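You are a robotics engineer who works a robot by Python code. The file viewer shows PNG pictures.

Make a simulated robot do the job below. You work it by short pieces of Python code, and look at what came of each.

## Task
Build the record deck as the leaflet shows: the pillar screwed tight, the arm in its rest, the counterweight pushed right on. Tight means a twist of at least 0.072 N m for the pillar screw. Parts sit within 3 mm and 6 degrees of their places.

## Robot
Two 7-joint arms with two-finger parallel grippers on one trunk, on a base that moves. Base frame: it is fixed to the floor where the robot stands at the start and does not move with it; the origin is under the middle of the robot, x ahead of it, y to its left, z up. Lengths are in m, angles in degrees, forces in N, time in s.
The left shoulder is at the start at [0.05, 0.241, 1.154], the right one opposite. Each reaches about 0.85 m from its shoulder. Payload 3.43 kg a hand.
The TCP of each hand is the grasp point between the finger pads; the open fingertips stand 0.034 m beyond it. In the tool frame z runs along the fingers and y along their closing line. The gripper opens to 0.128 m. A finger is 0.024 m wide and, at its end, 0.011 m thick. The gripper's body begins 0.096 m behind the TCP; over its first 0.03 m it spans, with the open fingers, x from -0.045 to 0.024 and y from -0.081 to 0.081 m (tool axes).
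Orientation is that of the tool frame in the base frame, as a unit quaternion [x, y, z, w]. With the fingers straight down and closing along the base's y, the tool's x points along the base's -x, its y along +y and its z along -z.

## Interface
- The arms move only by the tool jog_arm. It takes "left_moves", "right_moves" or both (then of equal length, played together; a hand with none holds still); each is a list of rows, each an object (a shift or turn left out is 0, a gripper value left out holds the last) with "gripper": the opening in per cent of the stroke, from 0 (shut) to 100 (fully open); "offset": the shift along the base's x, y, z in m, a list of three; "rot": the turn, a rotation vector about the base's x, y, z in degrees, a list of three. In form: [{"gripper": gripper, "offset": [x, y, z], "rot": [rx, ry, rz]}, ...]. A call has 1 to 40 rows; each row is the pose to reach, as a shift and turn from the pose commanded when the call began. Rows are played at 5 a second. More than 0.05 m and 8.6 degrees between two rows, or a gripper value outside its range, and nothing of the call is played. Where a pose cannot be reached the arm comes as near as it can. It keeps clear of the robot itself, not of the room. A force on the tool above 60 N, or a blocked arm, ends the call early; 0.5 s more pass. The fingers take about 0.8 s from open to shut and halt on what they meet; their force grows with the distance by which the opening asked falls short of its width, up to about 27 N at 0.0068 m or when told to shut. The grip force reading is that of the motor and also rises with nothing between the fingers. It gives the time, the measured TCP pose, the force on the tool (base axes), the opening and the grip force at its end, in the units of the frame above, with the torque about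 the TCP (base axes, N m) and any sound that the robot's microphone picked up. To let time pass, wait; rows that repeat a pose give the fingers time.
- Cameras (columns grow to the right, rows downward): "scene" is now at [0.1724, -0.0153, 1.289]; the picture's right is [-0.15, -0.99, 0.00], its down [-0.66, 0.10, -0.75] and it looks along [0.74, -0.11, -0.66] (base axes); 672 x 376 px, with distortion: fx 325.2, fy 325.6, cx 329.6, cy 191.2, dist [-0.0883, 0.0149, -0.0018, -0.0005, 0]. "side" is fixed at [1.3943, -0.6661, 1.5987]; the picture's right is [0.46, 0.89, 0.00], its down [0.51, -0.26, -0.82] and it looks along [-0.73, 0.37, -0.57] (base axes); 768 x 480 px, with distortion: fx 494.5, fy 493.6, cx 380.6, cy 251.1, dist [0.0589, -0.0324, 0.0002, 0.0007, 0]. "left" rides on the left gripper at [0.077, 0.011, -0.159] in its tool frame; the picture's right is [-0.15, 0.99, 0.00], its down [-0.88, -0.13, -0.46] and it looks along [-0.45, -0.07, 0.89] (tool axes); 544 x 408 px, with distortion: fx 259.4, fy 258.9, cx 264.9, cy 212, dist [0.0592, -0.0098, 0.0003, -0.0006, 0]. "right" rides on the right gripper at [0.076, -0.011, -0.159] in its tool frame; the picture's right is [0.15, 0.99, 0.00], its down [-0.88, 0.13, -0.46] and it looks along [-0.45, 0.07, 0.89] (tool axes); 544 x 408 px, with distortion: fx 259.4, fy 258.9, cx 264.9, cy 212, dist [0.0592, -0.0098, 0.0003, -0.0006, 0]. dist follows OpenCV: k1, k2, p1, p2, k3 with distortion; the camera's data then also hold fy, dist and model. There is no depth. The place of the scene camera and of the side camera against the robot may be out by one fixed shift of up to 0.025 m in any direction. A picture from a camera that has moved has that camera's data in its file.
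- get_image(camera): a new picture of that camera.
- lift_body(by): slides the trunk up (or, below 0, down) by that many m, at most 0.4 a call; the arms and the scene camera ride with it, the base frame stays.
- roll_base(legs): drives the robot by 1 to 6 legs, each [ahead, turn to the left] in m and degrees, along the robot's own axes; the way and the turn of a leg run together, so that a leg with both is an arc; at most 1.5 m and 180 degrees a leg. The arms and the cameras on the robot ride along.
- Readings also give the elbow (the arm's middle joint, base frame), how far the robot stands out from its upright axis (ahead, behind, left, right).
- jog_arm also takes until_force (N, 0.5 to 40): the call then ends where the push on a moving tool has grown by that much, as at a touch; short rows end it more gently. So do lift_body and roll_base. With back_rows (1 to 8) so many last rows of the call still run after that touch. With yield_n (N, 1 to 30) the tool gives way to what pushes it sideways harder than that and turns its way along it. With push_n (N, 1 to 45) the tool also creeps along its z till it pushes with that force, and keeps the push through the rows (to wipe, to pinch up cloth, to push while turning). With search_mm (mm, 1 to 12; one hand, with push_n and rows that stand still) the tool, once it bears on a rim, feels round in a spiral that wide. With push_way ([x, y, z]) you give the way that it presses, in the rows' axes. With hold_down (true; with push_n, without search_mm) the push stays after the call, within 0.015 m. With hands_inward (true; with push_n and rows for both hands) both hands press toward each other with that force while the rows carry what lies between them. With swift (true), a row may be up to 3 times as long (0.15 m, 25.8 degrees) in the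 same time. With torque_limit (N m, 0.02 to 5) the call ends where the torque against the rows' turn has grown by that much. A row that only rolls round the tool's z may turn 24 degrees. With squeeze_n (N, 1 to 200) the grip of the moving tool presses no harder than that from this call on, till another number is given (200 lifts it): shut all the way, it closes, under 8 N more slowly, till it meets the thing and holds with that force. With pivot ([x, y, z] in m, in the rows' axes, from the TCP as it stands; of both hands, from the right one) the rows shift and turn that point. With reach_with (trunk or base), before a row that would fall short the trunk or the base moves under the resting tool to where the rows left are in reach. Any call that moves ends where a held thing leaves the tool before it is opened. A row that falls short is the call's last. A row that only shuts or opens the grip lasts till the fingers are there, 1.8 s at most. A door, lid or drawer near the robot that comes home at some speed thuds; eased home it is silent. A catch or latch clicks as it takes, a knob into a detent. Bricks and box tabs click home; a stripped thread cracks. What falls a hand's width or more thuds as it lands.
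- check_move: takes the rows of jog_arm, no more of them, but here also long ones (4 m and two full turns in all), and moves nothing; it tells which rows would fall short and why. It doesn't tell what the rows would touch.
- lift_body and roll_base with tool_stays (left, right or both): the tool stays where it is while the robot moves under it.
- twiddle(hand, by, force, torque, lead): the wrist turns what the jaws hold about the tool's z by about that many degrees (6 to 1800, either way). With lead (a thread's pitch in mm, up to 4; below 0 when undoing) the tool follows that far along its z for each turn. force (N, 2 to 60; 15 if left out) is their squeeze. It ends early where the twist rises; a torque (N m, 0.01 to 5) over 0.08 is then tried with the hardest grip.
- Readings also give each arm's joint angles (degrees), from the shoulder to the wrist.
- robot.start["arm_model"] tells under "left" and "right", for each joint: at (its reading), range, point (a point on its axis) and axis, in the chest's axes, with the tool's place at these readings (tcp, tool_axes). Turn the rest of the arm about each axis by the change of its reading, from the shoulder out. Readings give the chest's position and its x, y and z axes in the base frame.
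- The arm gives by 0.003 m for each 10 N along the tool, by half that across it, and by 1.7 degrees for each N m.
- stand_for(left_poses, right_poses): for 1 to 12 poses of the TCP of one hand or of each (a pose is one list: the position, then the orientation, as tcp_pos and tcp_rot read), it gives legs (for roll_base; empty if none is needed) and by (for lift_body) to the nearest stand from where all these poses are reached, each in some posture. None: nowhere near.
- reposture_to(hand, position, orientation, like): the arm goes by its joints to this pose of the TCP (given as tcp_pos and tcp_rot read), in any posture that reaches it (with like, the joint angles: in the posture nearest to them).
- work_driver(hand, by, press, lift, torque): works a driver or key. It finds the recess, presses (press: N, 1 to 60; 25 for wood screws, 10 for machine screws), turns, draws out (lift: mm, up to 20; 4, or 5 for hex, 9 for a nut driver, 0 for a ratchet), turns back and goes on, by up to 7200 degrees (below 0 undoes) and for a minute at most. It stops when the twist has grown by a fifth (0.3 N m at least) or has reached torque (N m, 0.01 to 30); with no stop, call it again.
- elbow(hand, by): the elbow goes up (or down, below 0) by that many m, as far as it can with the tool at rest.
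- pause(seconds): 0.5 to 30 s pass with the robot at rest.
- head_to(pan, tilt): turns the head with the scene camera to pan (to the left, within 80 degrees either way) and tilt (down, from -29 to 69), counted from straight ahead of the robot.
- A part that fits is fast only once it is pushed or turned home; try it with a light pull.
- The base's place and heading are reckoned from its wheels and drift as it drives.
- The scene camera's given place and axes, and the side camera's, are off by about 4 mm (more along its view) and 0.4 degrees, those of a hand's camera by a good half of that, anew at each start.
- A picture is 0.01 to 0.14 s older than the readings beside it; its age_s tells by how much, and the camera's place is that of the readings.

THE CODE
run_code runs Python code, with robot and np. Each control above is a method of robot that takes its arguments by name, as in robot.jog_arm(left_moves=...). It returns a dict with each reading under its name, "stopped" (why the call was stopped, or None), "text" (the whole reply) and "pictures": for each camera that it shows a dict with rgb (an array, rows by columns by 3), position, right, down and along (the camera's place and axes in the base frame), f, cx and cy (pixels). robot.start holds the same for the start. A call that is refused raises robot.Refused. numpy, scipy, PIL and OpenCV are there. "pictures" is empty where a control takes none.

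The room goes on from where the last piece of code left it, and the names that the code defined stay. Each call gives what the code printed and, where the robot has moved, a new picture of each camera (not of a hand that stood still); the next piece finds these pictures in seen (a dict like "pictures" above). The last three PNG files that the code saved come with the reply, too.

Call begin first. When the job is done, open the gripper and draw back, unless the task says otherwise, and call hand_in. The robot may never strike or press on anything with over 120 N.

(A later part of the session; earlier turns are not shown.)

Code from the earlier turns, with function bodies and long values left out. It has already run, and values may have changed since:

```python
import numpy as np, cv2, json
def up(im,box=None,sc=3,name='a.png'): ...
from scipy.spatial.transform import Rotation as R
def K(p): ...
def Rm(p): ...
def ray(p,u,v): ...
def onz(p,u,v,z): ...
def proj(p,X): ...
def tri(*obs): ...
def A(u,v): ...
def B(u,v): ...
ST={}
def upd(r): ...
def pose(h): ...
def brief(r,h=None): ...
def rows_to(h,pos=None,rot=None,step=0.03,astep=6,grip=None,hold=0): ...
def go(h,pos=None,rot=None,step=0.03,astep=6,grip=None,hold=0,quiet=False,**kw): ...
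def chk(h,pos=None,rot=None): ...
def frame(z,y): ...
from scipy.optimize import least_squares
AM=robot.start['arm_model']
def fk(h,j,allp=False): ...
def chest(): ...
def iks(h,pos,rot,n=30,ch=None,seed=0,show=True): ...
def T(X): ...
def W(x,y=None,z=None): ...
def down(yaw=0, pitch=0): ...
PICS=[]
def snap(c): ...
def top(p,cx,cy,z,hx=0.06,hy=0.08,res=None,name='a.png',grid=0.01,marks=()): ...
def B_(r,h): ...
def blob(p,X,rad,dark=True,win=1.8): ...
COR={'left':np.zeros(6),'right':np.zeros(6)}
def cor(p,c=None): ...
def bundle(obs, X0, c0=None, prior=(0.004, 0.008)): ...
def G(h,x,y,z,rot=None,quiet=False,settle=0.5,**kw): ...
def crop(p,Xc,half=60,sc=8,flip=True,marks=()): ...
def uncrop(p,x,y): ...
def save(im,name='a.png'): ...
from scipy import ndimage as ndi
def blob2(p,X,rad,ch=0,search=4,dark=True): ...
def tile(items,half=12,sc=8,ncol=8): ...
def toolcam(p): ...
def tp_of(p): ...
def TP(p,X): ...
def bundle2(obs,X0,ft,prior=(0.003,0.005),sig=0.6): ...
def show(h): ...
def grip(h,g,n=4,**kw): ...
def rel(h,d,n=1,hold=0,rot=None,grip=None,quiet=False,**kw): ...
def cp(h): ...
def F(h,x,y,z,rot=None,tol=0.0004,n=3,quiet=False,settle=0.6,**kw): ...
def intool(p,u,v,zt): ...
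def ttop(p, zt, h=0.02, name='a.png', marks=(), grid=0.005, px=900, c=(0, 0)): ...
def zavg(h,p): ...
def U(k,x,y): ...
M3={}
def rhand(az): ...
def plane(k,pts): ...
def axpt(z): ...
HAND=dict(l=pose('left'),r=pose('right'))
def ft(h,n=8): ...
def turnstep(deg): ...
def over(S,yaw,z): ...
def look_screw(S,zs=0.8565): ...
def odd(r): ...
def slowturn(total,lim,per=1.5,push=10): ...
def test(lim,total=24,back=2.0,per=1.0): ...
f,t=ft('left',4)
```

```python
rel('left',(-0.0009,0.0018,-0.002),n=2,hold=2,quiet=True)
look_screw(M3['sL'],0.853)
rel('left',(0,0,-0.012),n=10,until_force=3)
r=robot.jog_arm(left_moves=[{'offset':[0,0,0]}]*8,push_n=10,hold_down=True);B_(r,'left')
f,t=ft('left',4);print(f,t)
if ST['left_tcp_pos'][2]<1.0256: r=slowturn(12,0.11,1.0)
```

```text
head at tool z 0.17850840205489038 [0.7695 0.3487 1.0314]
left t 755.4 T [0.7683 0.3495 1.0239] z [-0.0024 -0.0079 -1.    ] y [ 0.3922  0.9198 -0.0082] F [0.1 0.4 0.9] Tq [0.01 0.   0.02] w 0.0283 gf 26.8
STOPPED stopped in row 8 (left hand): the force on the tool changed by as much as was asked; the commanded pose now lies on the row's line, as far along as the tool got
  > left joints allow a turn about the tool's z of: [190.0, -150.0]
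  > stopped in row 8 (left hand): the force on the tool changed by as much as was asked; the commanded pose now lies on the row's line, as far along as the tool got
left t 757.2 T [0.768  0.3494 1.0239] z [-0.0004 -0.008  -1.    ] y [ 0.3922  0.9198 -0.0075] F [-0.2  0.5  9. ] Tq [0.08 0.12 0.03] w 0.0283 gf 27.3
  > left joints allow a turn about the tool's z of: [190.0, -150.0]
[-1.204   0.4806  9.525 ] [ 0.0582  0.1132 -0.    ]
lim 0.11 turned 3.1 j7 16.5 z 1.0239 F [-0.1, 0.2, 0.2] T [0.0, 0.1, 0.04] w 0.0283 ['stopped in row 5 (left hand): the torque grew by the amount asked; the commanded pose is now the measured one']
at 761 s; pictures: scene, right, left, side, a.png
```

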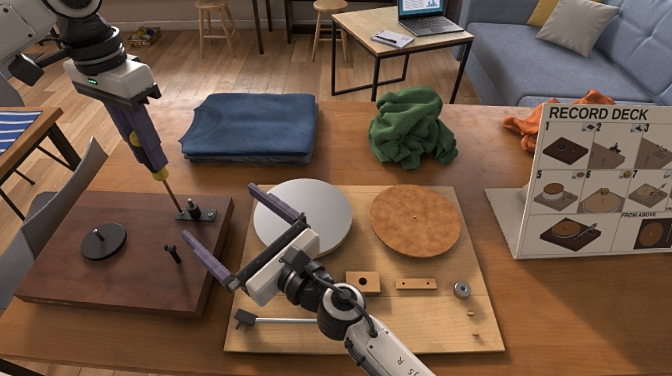

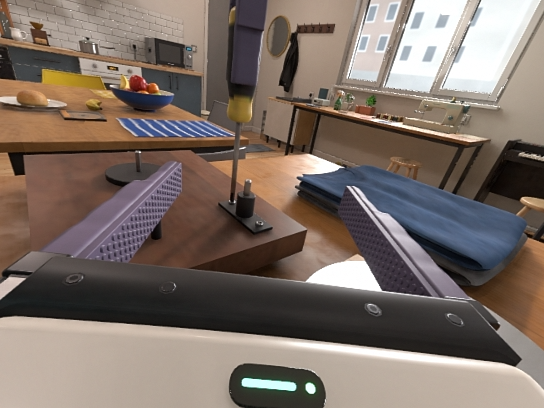

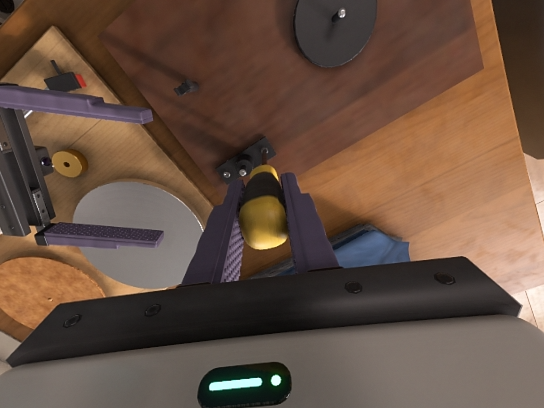

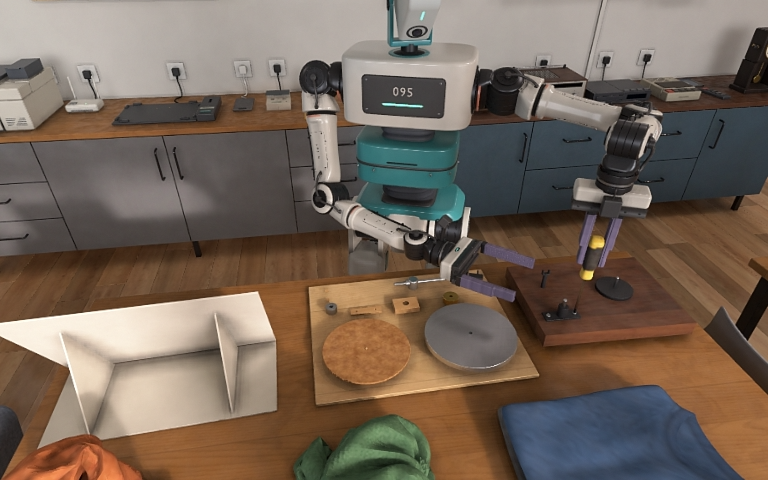

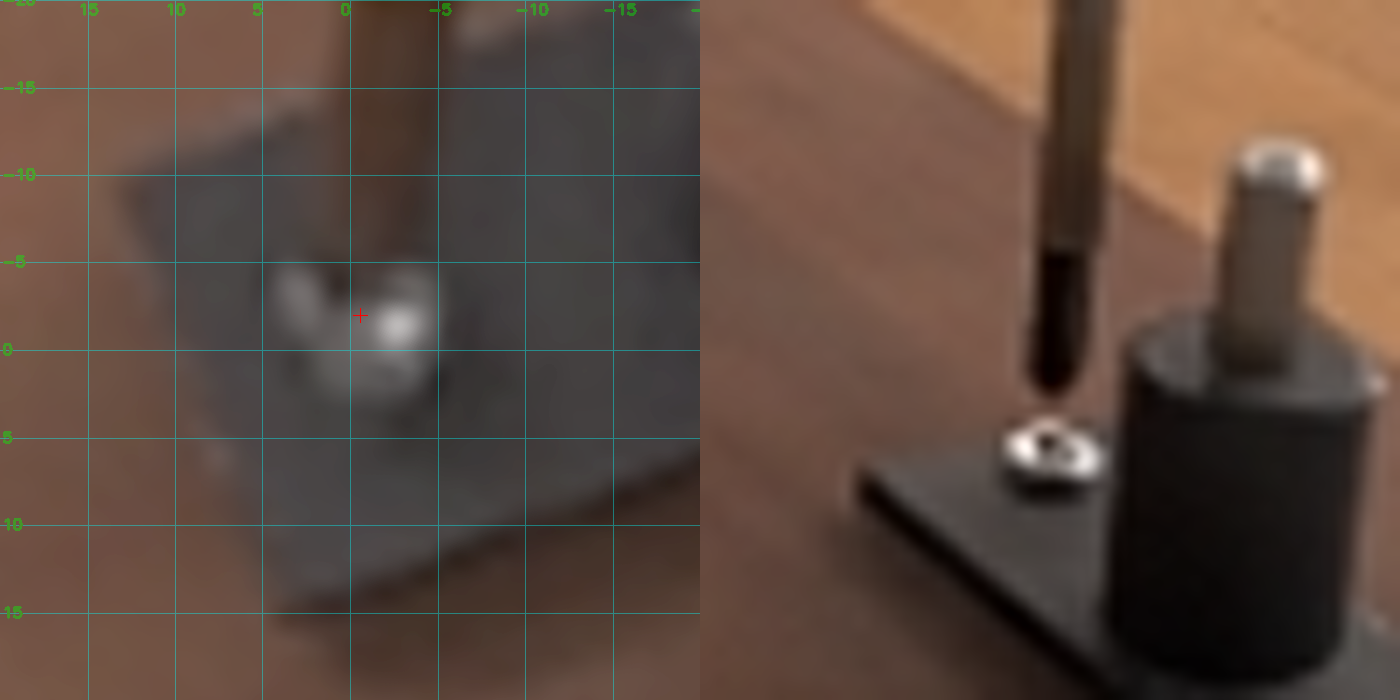

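```python
robot.jog_arm(left_moves=[{'rot':[0,0,1.5]}]*2)
rel('left',(0,0,0.015),n=5,quiet=True)
rel('left',(0,0,0.07),n=4,quiet=True)
pr,qr=HAND['r'];pl,ql=HAND['l']
G('right',0.60,0.06,0.98,rhand(60),quiet=True)
G('right',*T(pr-qr.apply([0,0,0.09])),qr,grip=45,quiet=True)
G('left',0.66,0.12,1.12,down(-20),quiet=True)
G('left',*T(pl),ql,settle=1)
G('right',*T(pr-qr.apply([0,0,0.045])),qr,step=0.012,quiet=True)
G('right',*T(pr),qr,step=0.008,settle=1,until_force=4)
q=snap('right');i1=ttop(q,0.024,h=0.05,px=800,name=None);p=snap('left');i2=ttop(p,0.054,h=0.05,px=800,name=None);save(np.hstack([i1,i2]))
```

```text
left t 773.7 T [ 0.6076 -0.0005  1.064 ] z [ 0.0154  0.0616 -0.998 ] y [0.3465 0.9359 0.0631] F [ 0.7  0.1 -1.6] Tq [ 0.02 -0.04 -0.01] w 0.0283 gf 26.8
right t 778.6 T [ 0.5996 -0.0196  1.0098] z [ 0.344   0.939  -0.0019] y [ 0.939  -0.344   0.0038] F [-0.2 -0.3 -1.4] Tq [ 0.02 -0.02  0.04] w 0.058 gf 0.1
at 779 s; pictures: scene, right, left, side, a.png
```

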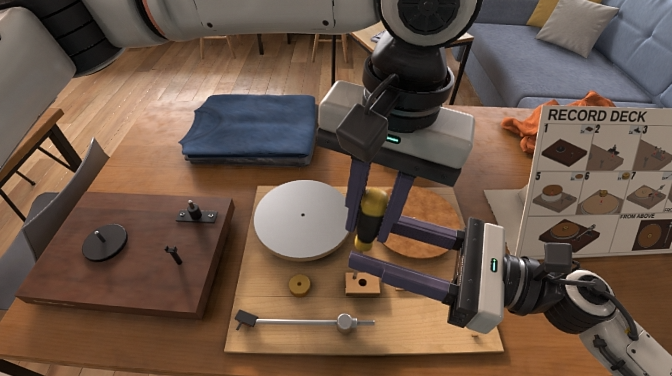

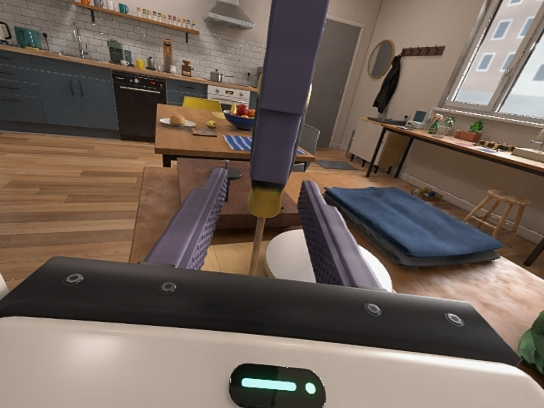

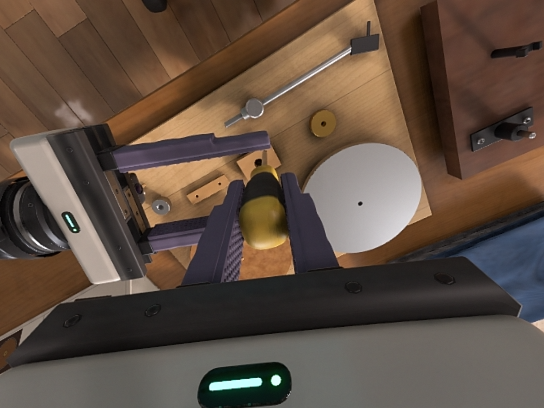

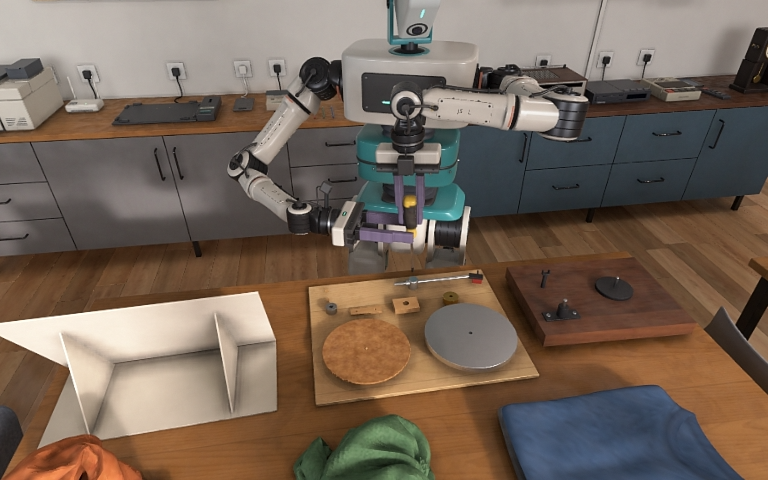

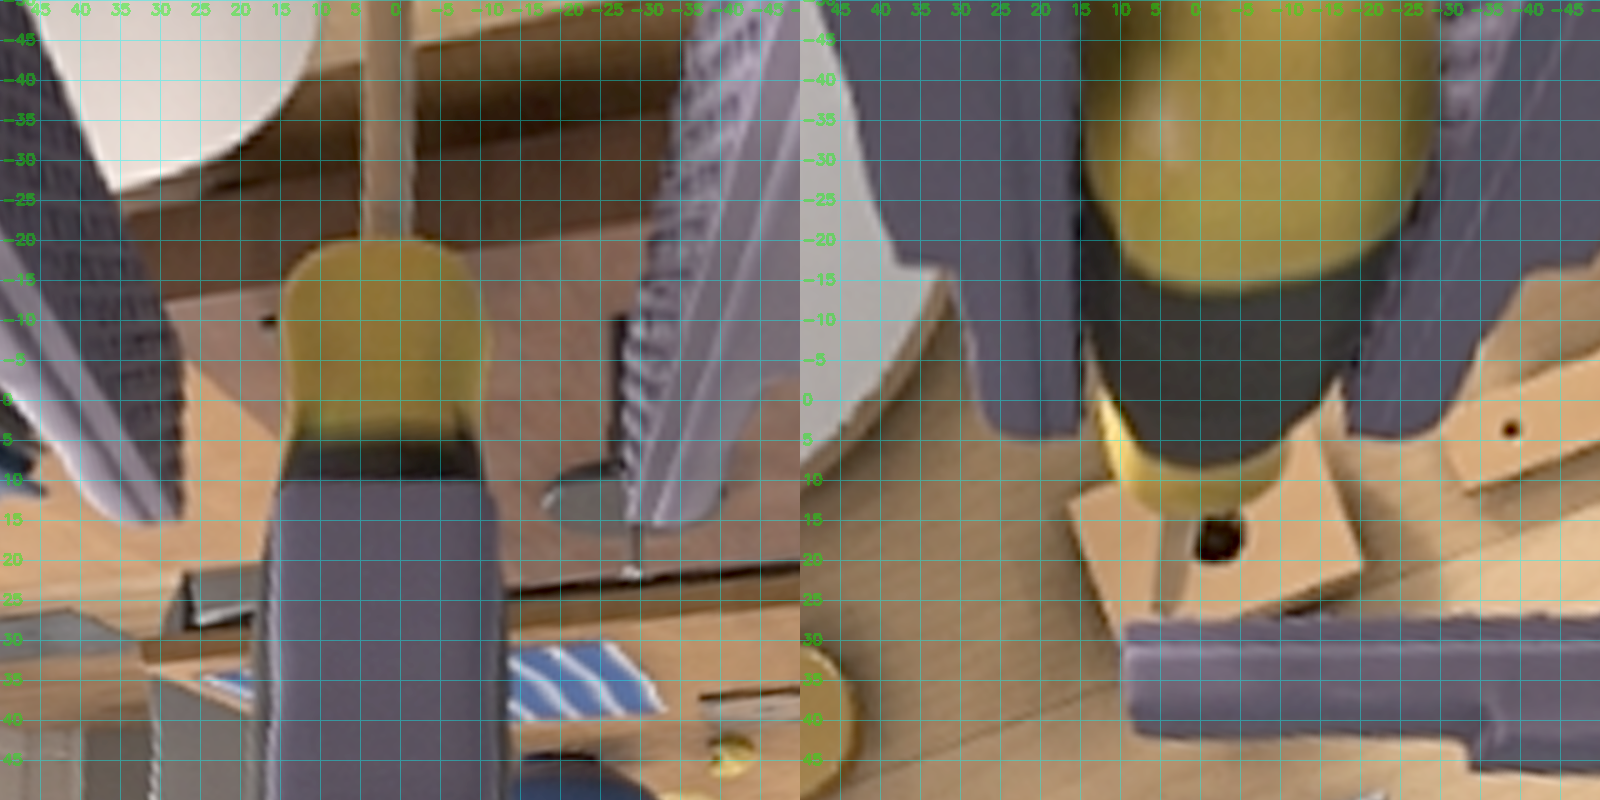

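```python
rel('right',(0.0024,0.0007,0),n=2,hold=2,quiet=True)
r=grip('right',0,7);B_(r,'left')
if 0.024<ST['right_grip_width']<0.029:
    grip('left',45,4)
    zl=T(pose('left')[1].apply([0,0,1]))
    rel('left',tuple(-0.085*zl),n=6,quiet=True)
    G('left',0.64,0.28,1.13,down(-10),quiet=True)
q=snap('right');ttop(q,0.022,h=0.1,grid=0.01,px=800)
```

```text
right t 781.9 T [ 0.6043 -0.0178  1.0094] z [ 0.3452  0.9385 -0.0051] y [ 0.9385 -0.3452 -0.0025] F [-1.  -0.   0.1] Tq [-0.05  0.03  0.07] w 0.0267 gf 26.9
  > right joints allow a turn about the tool's z of: [340.0, -100.0]
left t 781.9 T [ 0.6083 -0.0003  1.0638] z [ 0.0153  0.0596 -0.9981] y [0.3465 0.936  0.0612] F [ 1.1 -0.7 -1. ] Tq [ 0.02 -0.08 -0.02] w 0.0283 gf 27.3
  > right joints allow a turn about the tool's z of: [340.0, -100.0]
left t 783.3 T [ 0.6081 -0.0007  1.0635] z [ 0.0153  0.0596 -0.9981] y [0.3465 0.936  0.0612] F [-0.4 -0.2  0.1] Tq [0.02 0.01 0.02] w 0.0576 gf 0.1
  > left joints allow a turn about the tool's z of: [250.0, -90.0]
at 788 s; pictures: scene, right, left, side, a.png
```

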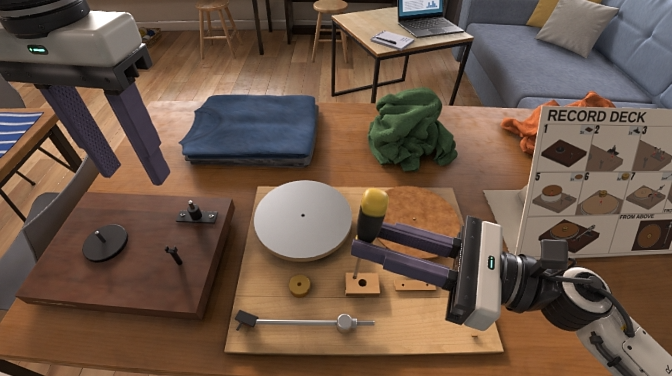

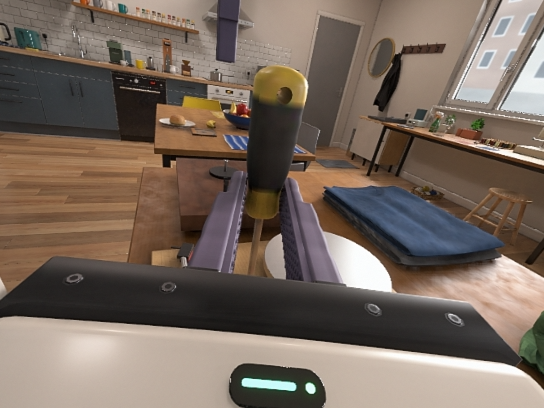

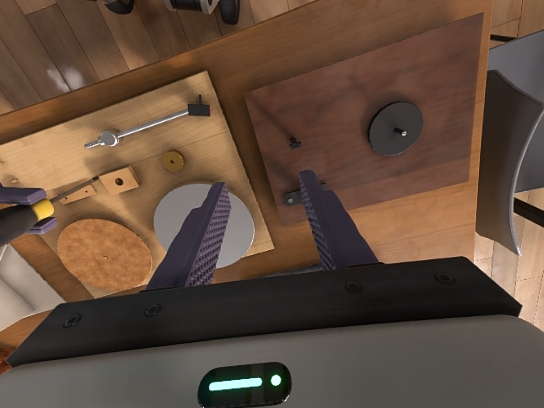

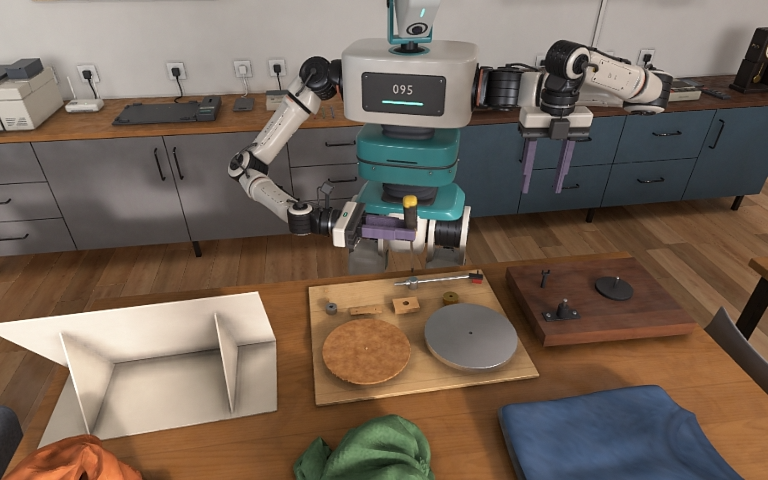

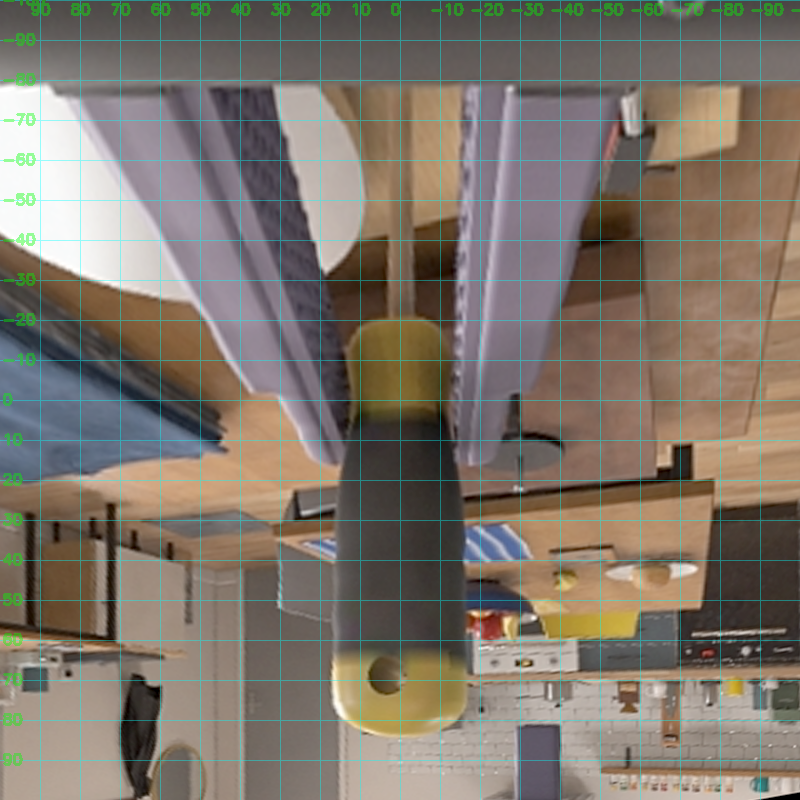

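```python
G('right',0.59,-0.04,1.02,down(-100),quiet=True)
G('right',0.57,-0.08,1.02,down(-180),quiet=True)
G('right',0.56,-0.14,1.0,down(-270),quiet=True)
G('right',0.5665,-0.150,0.90,down(-270),quiet=True,step=0.02)
G('right',0.5665,-0.150,0.865,down(-270),step=0.008,settle=1)
print(ST['right_joint angles'])
q=snap('right');top(cor(q),0.565,-0.12,0.812,0.04,0.13,res=0.00017)
```

```text
right t 804.9 T [ 0.5665 -0.1488  0.8657] z [-0.0044  0.0008 -1.    ] y [-1.      0.0065  0.0044] F [ 0.5  0.8 -0.8] Tq [-0.01 -0.    0.04] w 0.0267 gf 27.4
[95.3, 21.4, -121.1, 101.3, -90.6, 60.6, 147.2]
at 805 s; pictures: scene, right, side, a.png
```

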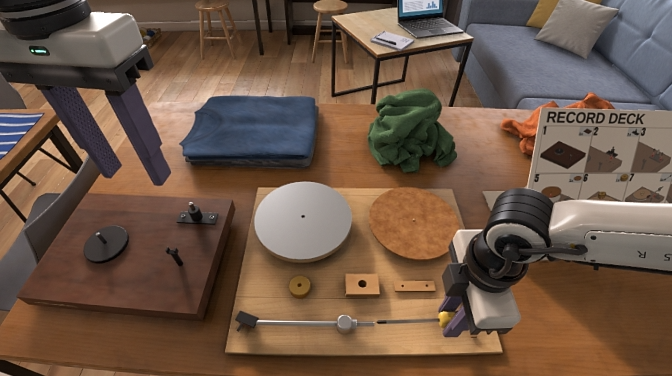

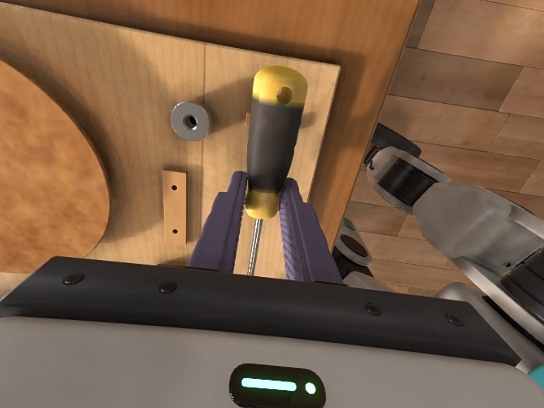

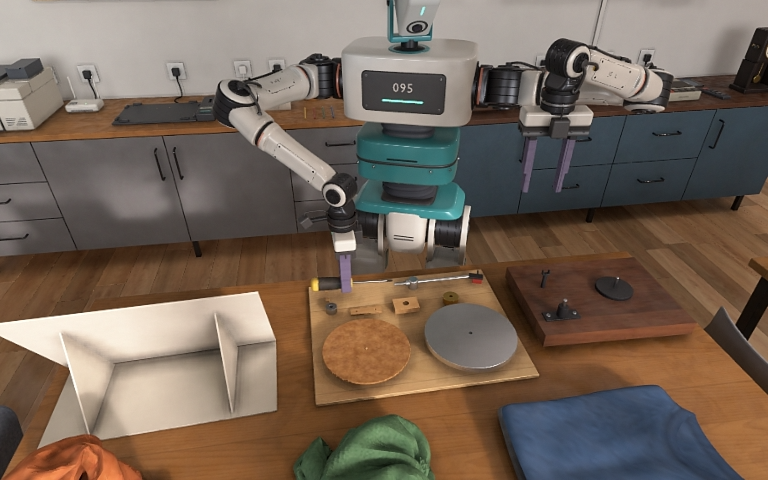

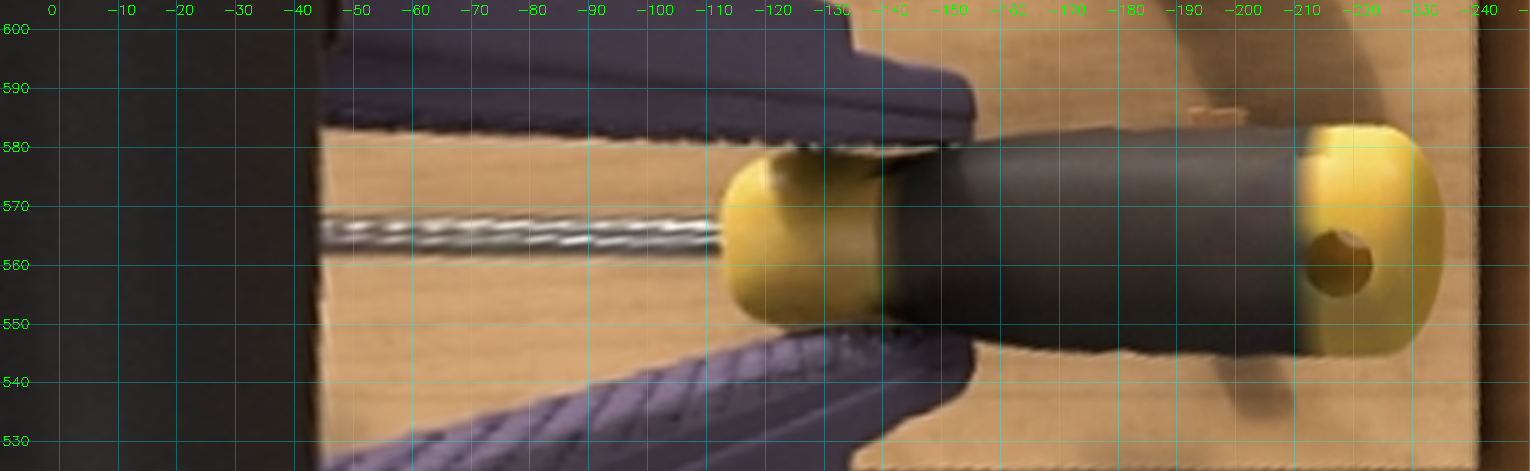

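```python
r=rel('right',(0.0003,0,-0.027),n=14,until_force=3)
if ST['right_tcp_pos'][2]<0.848:
    grip('right',35,5)
    rel('right',(0,0,0.08),n=8)
q=snap('right');top(cor(q),0.565,-0.12,0.822,0.04,0.13,res=0.00017)
```

```text
right t 808.2 T [ 0.5667 -0.1485  0.8437] z [-0.0044  0.0008 -1.    ] y [-1.      0.0065  0.0044] F [-0.5  0.3 -1. ] Tq [-0.04 -0.03  0.  ] w 0.0267 gf 28.2
STOPPED stopped in row 14 (right hand): the force on the tool changed by as much as was asked; the commanded pose now lies on the row's line, as far along as the tool got
  > right joints allow a turn about the tool's z of: [20.0, -320.0]
  > stopped in row 14 (right hand): the force on the tool changed by as much as was asked; the commanded pose now lies on the row's line, as far along as the tool got
right t 809.9 T [ 0.5673 -0.1486  0.8444] z [-0.0044  0.0008 -1.    ] y [-1.      0.0065  0.0044] F [-0.4  0.1  0.8] Tq [ 0.   -0.04  0.03] w 0.0448 gf 0.1
  > right joints allow a turn about the tool's z of: [20.0, -320.0]
right t 811.9 T [ 0.5704 -0.1487  0.9233] z [-0.0016  0.0012 -1.    ] y [-1.      0.0037  0.0016] F [-0.1  0.4 -0.4] Tq [0.02 0.02 0.  ] w 0.0448 gf 0.0
  > right joints allow a turn about the tool's z of: [40.0, -310.0]
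at 812 s; pictures: scene, right, side, a.png
```

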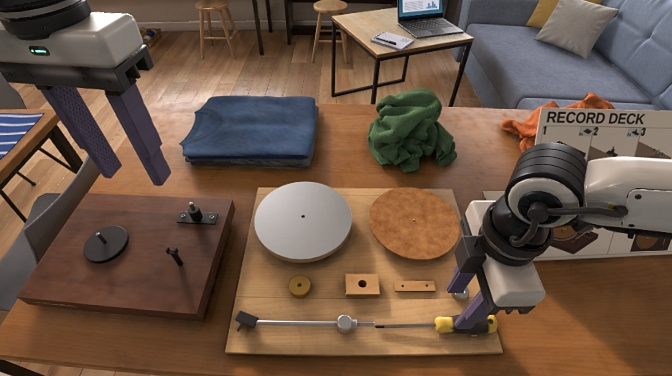

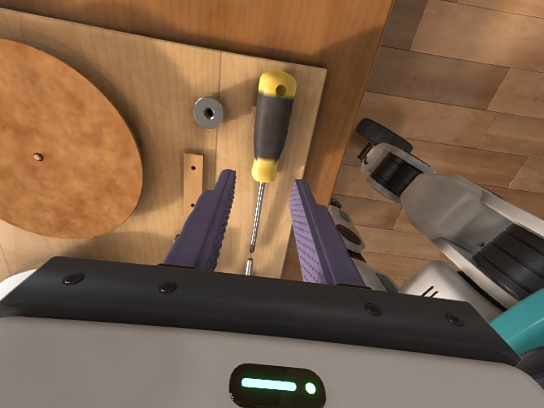

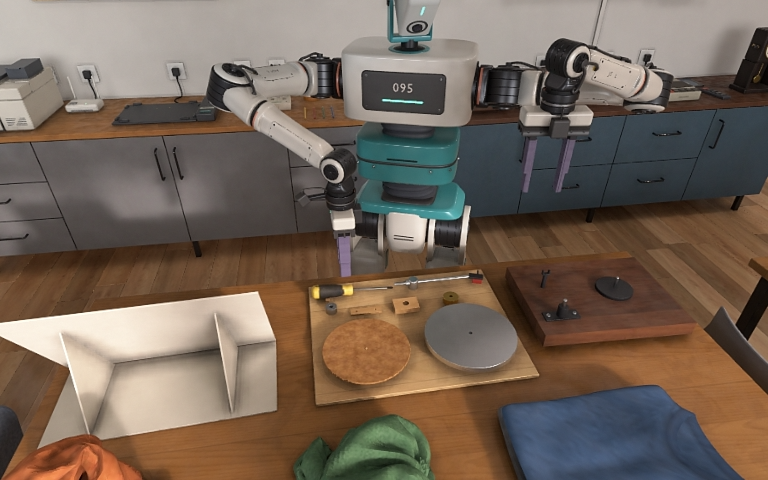

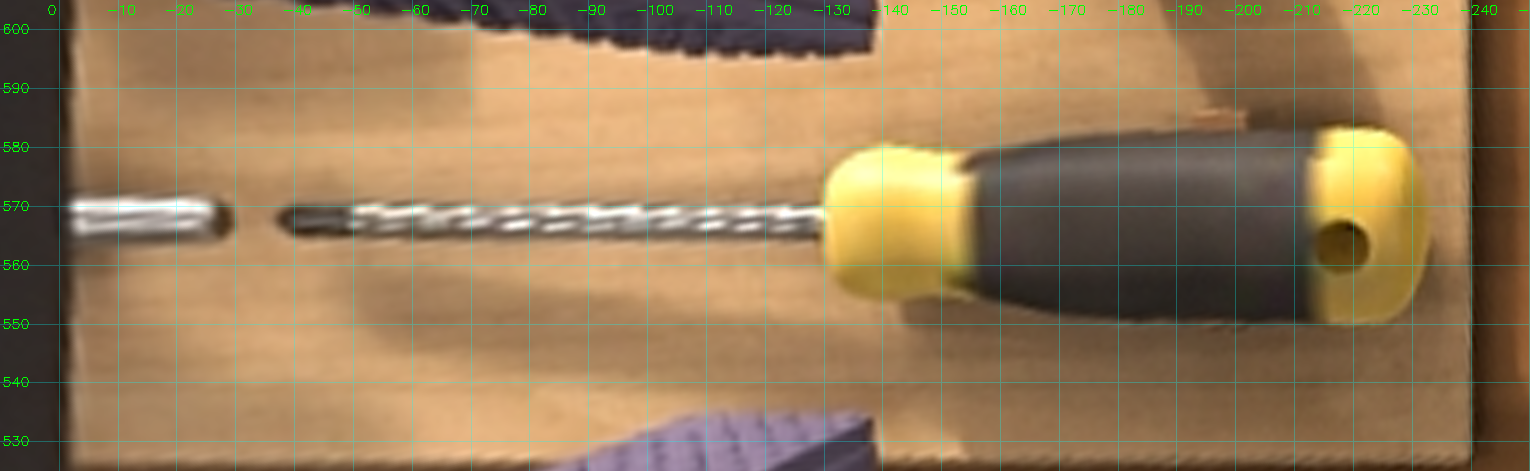

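```python
def circ(c,r,z,n=72): return np.array([W(c[0]+r*np.cos(a),c[1]+r*np.sin(a),z) for a in np.linspace(0,2*np.pi,n,endpoint=False)])
def overlay(p,circles,Xc,half,sc,flip=True):
    im=crop(p,Xc,half,sc,flip=False);u0,v0=p['lastcrop'][:2];q=cor(p) if p.get('cam') in COR else p
    for (c,r,z),col in zip(circles,[(255,0,0),(0,255,0),(0,128,255),(255,255,0)]*3):
        for u,v in proj(q,circ(c,r,z)): cv2.circle(im,(int(round((u-u0+.5)*sc-.5)),int(round((v-v0+.5)*sc-.5))),1,col,-1)
    return im[::-1,::-1].copy() if flip else im
def fitcirc(pics,c,r,z,angs=None,w=0.004,free_z=True,mask=None):
    obs=[]
    for p in pics:
        q=cor(p);g=p['rgb'].astype(np.float32);cam=T(q['position'])
        for a in np.radians(np.arange(0,360,4)):
            d=np.array([np.cos(a),np.sin(a)])
            # only the side that faces away from the camera (a clean top edge)
            pt=np.array(c)+r*d
            if (pt-cam[:2])@d<0.01: continue
            rr=r+np.linspace(-w,w,41);uv=proj(q,[W(c[0]+x*d[0],c[1]+x*d[1],z) for x in rr])
            if uv.min()<2 or uv[:,0].max()>541 or uv[:,1].max()>252: continue
            s_=cv2.remap(g,uv[:,:1].astype(np.float32),uv[:,1:].astype(np.float32),cv2.INTER_CUBIC)[:,0,:]
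            if ((s_[:,2]>s_[:,1]*1.15)&(s_[:,2]>s_[:,0])).any(): continue
            gr=np.linalg.norm(np.gradient(ndi.gaussian_filter1d(s_,2,axis=0),axis=0),axis=1);i=gr.argmax()
            if 3<i<37 and gr[i]>1.2: obs.append((q,uv[i]))
    rays=[ray(q,*uv) for q,uv in obs];O=np.array([T(o) for o,d in rays]);D=np.array([T(d) for o,d in rays])
    def f(x):
        P=O+D*(((x[3] if free_z else z)-O[:,2])/D[:,2])[:,None];return np.r_[np.hypot(P[:,0]-x[0],P[:,1]-x[1])-x[2],(x[3]-z)*1e-3]
    s_=least_squares(f,[c[0],c[1],r,z],loss='soft_l1',f_scale=0.0005,x_scale=0.001)
    print('n',len(obs),'fit',s_.x,'mad %.4f'%np.median(np.abs(s_.fun)));return s_.x
x=[0.781,0.103,0.088,0.839]
for i in range(3): x=fitcirc([PICS[k] for k in(9,10,12,13,20,21,23,24)],x[:2],x[2],x[3],w=0.006 if i==0 else 0.004)
PL=x
x=[0.781,-0.127,0.086,0.829]
for i in range(3): x=fitcirc([PICS[k] for k in(18,19,20,24,27,34,35)],x[:2],x[2],x[3],w=0.006 if i==0 else 0.004)
MT=x
save(overlay(PICS[19],[(PL[:2],PL[2],PL[3]),(PL[:2],PL[2],PL[3]-0.011),(MT[:2],MT[2],MT[3]),(MT[:2],MT[2],MT[3]-0.003)],W(0.74,-0.02,0.83),(160,70),5),'a.png')
x=[0.700,0.483,0.043,0.856]
for i in range(3): x=fitcirc([PICS[k] for k in(11,13,17,63)]+[PICS[1]],x[:2],x[2],x[3],w=0.008 if i==0 else 0.004)
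SP=x
save(np.hstack([overlay(PICS[k],[(SP[:2],SP[2],SP[3]),(SP[:2],0.0036,0.883),(SP[:2],SP[2],0.8453)],W(*SP[:2],0.86),65,4) for k in(11,14,17)]),'b.png')
```

```text
n 11 fit [0.7717 0.1087 0.0982 0.8361] mad 0.0009
n 135 fit [0.7745 0.1076 0.0991 0.8362] mad 0.0015
n 168 fit [0.7771 0.1061 0.0998 0.8365] mad 0.0011
n 108 fit [ 0.7802 -0.1293  0.0871  0.8306] mad 0.0014
n 115 fit [ 0.78   -0.1301  0.0867  0.832 ] mad 0.0011
n 120 fit [ 0.7799 -0.1297  0.087   0.8323] mad 0.0012
n 142 fit [0.7013 0.4799 0.0416 0.8512] mad 0.0006
n 185 fit [0.7021 0.4801 0.041  0.8515] mad 0.0006
n 184 fit [0.702  0.48   0.0409 0.8519] mad 0.0007
at 812 s; pictures: a.png, b.png
```

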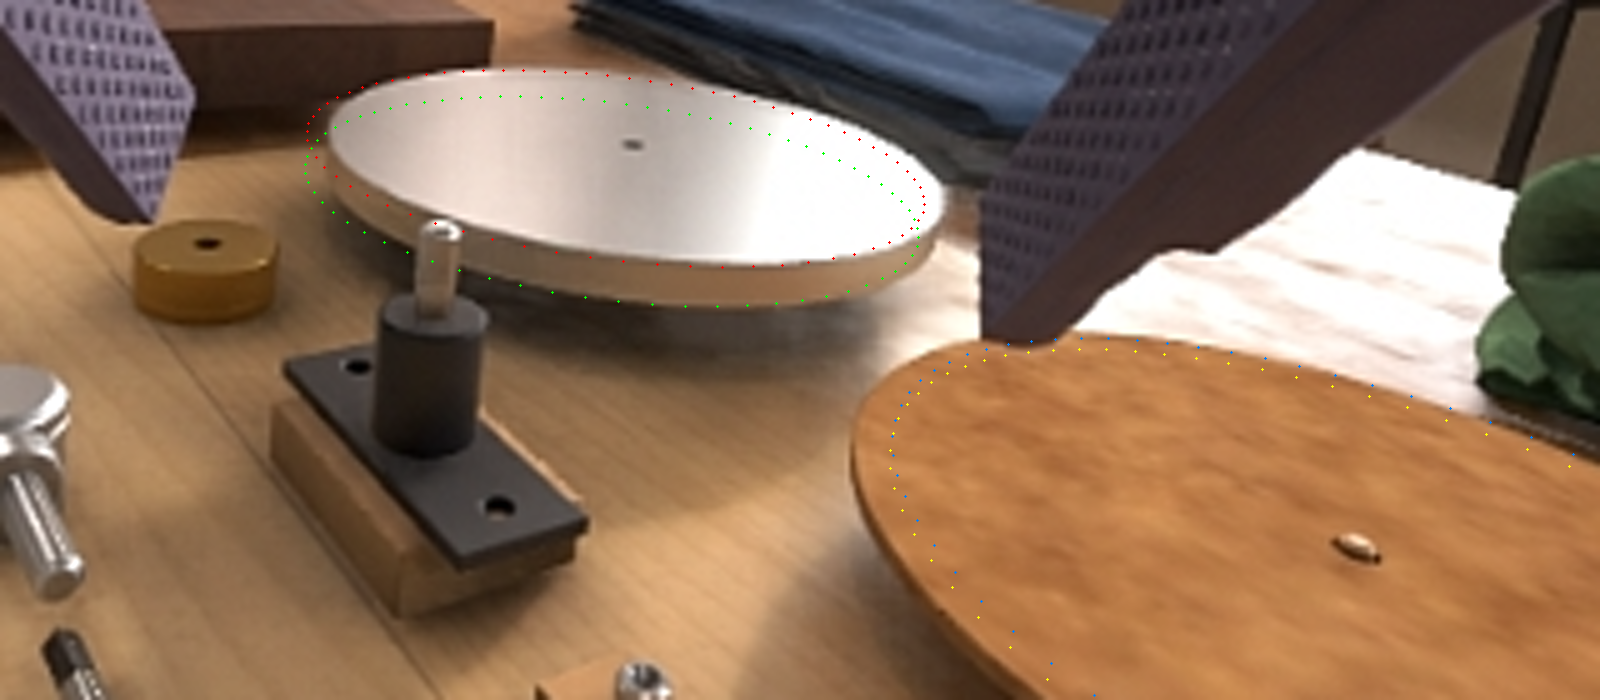

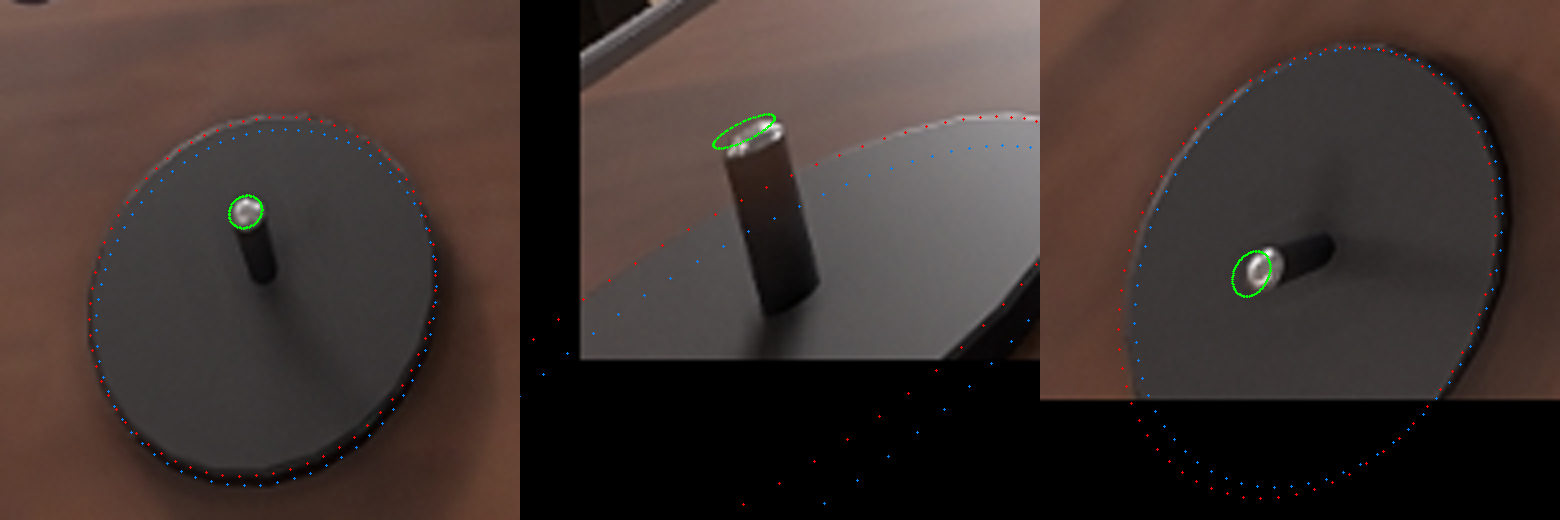

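```python
x=[0.781,0.103,0.099,0.838]
for i in range(3): x=fitcirc([PICS[k] for k in(9,10,12,13,20,21,23,24)],x[:2],x[2],x[3])
PL=x
x=[0.781,-0.127,0.095,0.828]
for i in range(3): x=fitcirc([PICS[k] for k in(18,19,20,24,27,34,35)],x[:2],x[2],x[3])
MT=x
save(overlay(PICS[19],[(PL[:2],PL[2],PL[3]),(PL[:2],PL[2],PL[3]-0.011),(MT[:2],MT[2],MT[3]),(MT[:2],MT[2],MT[3]-0.003)],W(0.74,-0.02,0.83),(160,70),5),'a.png')
save(np.vstack([overlay(PICS[k],[(PL[:2],PL[2],PL[3]),(PL[:2],PL[2],PL[3]-0.011),(MT[:2],MT[2],MT[3]),(MT[:2],MT[2],MT[3]-0.003)],W(0.78,0.0,0.83),(200,90),4) for k in (24,18)]),'b.png')
sc2=snap('scene');sd2=snap('side')
print('leaflet top left',T(tri((sc2,542,110),(sd2,258,292))[0]),'bottom left',T(tri((sc2,521,257),(sd2,276,340))[0]),'platter',T(tri((sc2,303,216),(sd2,470.7,332.7))[0]))
print(T(onz(cor(PICS[24]),84,170,0.80)),T(onz(cor(PICS[24]),54,68,0.80)))
```

```text
n 373 fit [0.7813 0.1028 0.0991 0.8389] mad 0.0004
n 374 fit [0.7813 0.1028 0.099  0.839 ] mad 0.0004
n 374 fit [0.7812 0.1028 0.099  0.839 ] mad 0.0004
n 147 fit [ 0.7818 -0.1258  0.0929  0.8291] mad 0.0005
n 157 fit [ 0.7822 -0.1254  0.0925  0.8291] mad 0.0004
n 158 fit [ 0.7822 -0.1254  0.0924  0.8291] mad 0.0004
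leaflet top left [ 0.8415 -0.3085  1.0493] bottom left [ 0.6993 -0.3159  0.7998] platter [0.7801 0.1158 0.8287]
[ 0.8879 -0.318   0.8   ] [ 0.7133 -0.3022  0.8   ]
at 812 s; pictures: a.png, b.png
```

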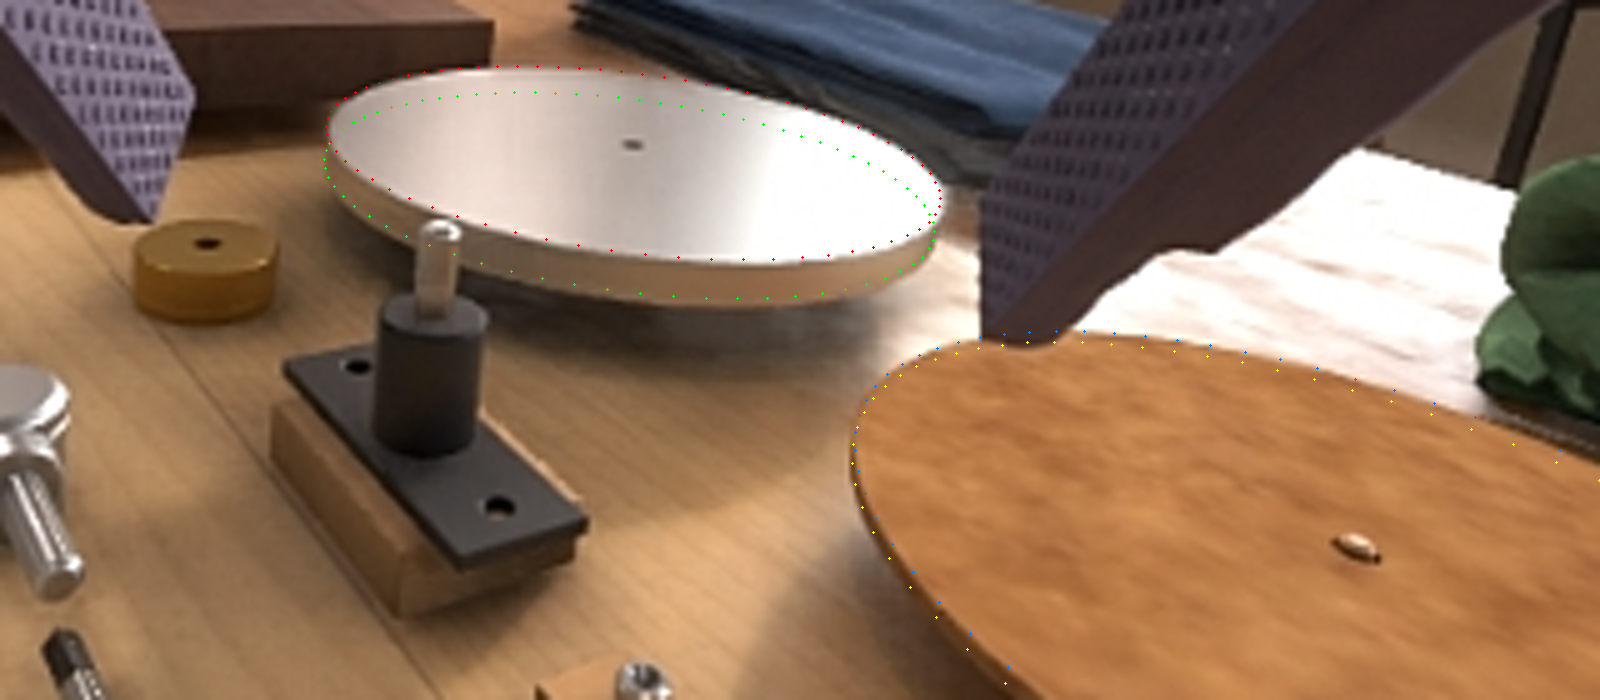

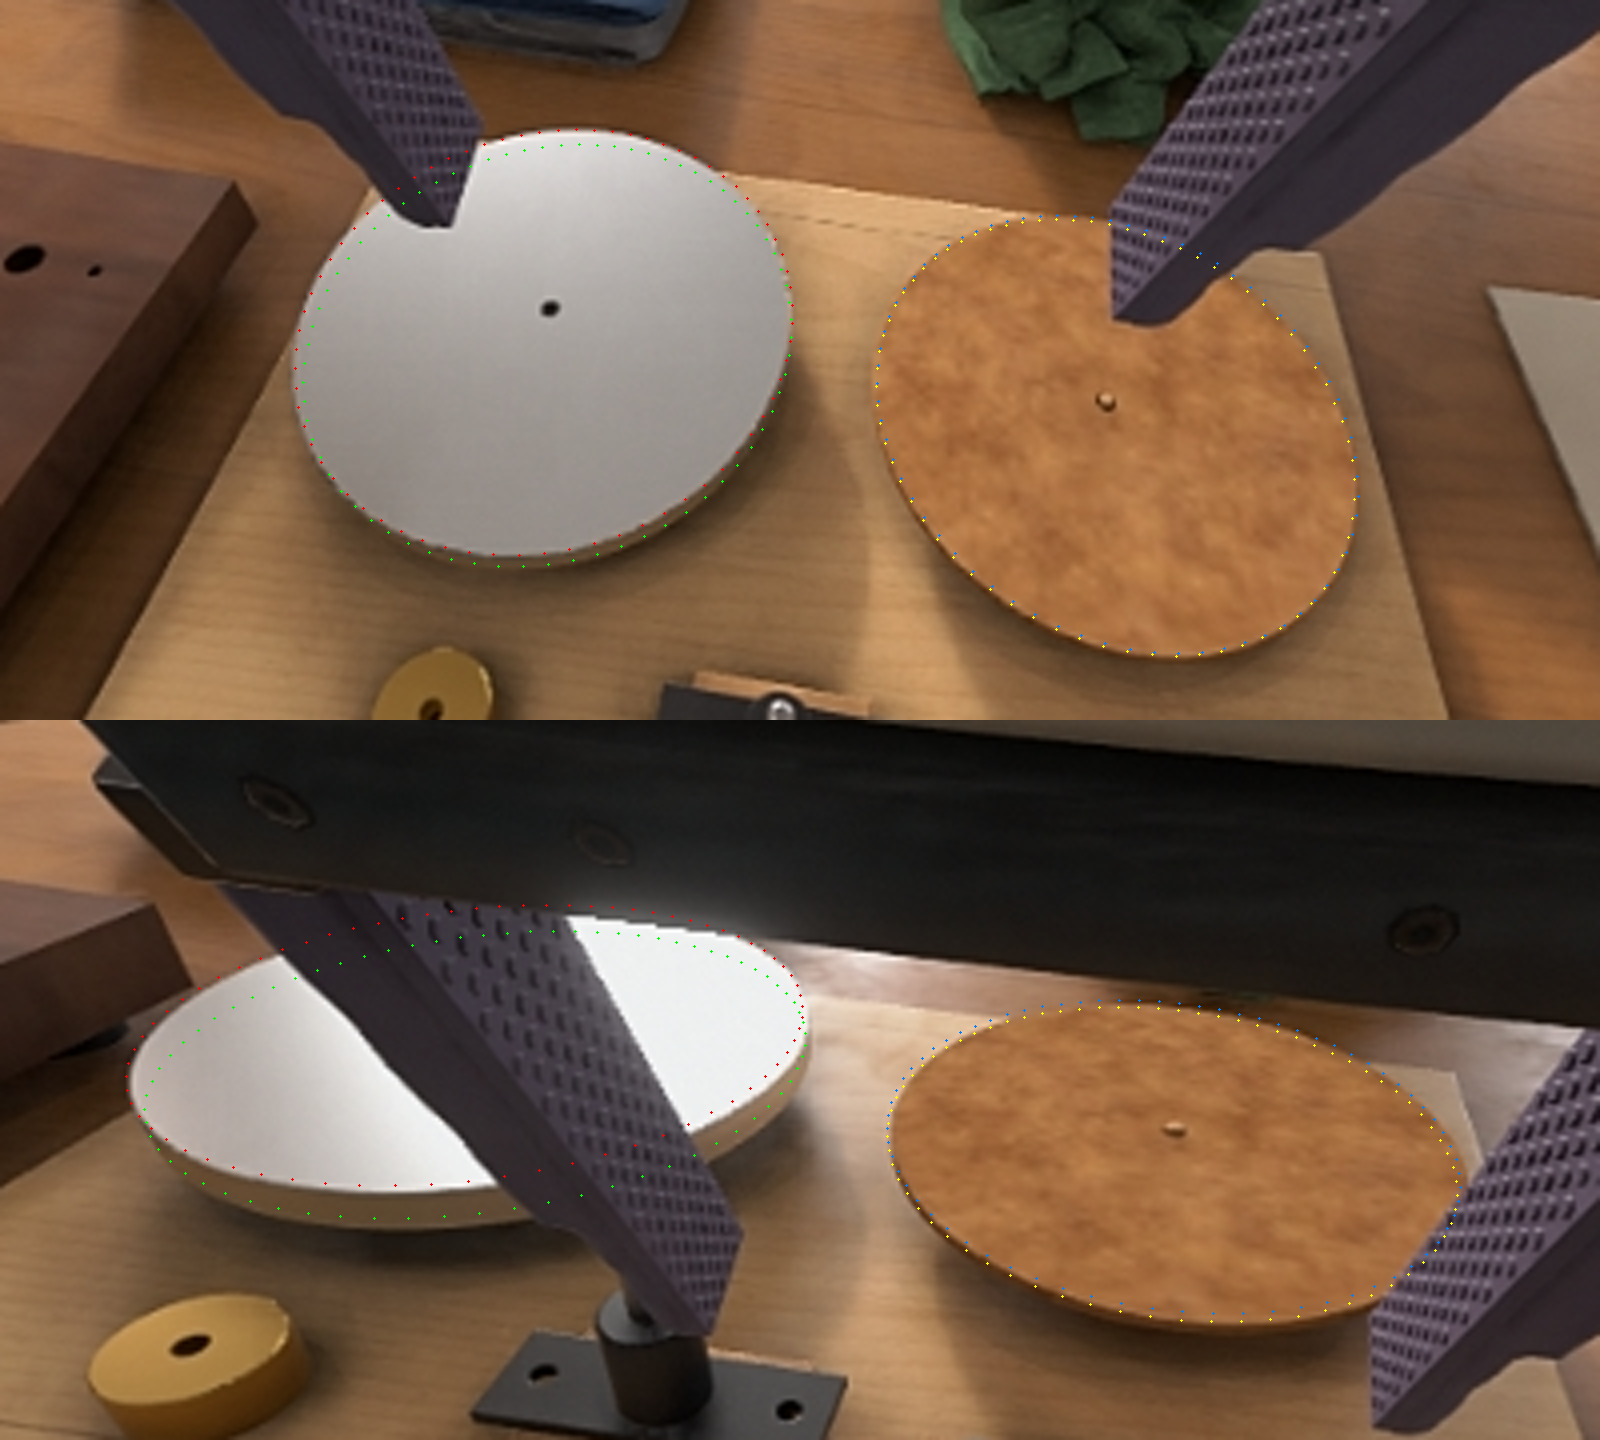

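```python
PLC=np.array([0.7812,0.1028]);MTC=np.array([0.782,-0.1258]);SPC=np.array([0.702,0.480])
def pair(c,az,rad,z):
    d=np.array([-np.sin(np.radians(az)),np.cos(np.radians(az))])
    return {'left':(W(*(c+rad*d),z),down(az-90)),'right':(W(*(c-rad*d),z),down(az+90))}
def stand(x,y,hd,z): return (W(x,y,z),R.from_rotvec([0,0,hd-17.76],degrees=True).as_matrix())
def ik1(h,pos,rot,j0,ch=None):
    c,C=ch or chest();P0=C.T@(np.array(pos)-c);O0=C.T@rot.as_matrix()
    rg=np.array(AM[h]['range']);mid=rg.mean(1);hw=(rg[:,1]-rg[:,0])/2
    def f(j,w):
        P,O=fk(h,j);return np.r_[(P-P0)*100,R.from_matrix(O@O0.T).as_rotvec()*30,w*((j-mid)/hw)**3]
    s_=least_squares(f,np.clip(j0,rg[:,0]+1,rg[:,1]-1),args=(0.3,),bounds=(rg[:,0],rg[:,1]),max_nfev=100)
    return s_.x,np.linalg.norm(f(s_.x,0))
J0={'left':[95,20,-95,70,95,-80,0],'right':[95,20,-95,70,90,-80,0]}
for nm,st,c,az,z in[('platter',(0.26,0.15,-5,1.17),PLC,-5,0.858),('place',(0.26,0.15,30,1.17),SPC,32,0.885),('place hi',(0.26,0.15,30,1.17),SPC,32,0.94),('mat',(0.26,0.15,-27,1.15),MTC,-27,0.857),('mat2',(0.265,0.09,-23,1.17),MTC,-25,0.857)]:
    for h,(P,Q_) in pair(c,az,0.0875,z).items():
        j,e=ik1(h,P,Q_,J0[h],stand(*st));print(nm,h,np.round(j),'%.2f'%e)
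print(ST['right_joint angles'],ST['left_joint angles'],ST['chest position'])
```

```text
platter left [ 84.  19. -95.  76.  86. -82. -32.] 0.00
platter right [ 84.  20. -95.  77.  86. -82. -33.] 0.00
place left [ 87.  27. -95.  76.  89. -83. -39.] 0.00
place right [ 86.   6. -94.  60.  89. -85. -38.] 0.00
place hi left [ 95.  27. -97.  77.  95. -86. -39.] 0.00
place hi right [ 93.   6. -95.  61.  95. -88. -38.] 0.00
mat left [ 84.   9. -91.  51.  87. -85. -47.] 0.00
mat right [ 85.  11. -91.  54.  87. -85. -48.] 0.00
mat2 left [ 83.  15. -93.  63.  86. -83. -43.] 0.00
mat2 right [ 83.  15. -93.  65.  86. -83. -38.] 0.00
[101.5, 23.6, -117.3, 104.4, -84.7, 65.8, 145.6] [108.3, 77.7, -80.8, 124.3, 109.3, -109.7, 62.2] [0.2295, 0.0162, 1.2341]
at 812 s; pictures: none, as the robot has not moved
```

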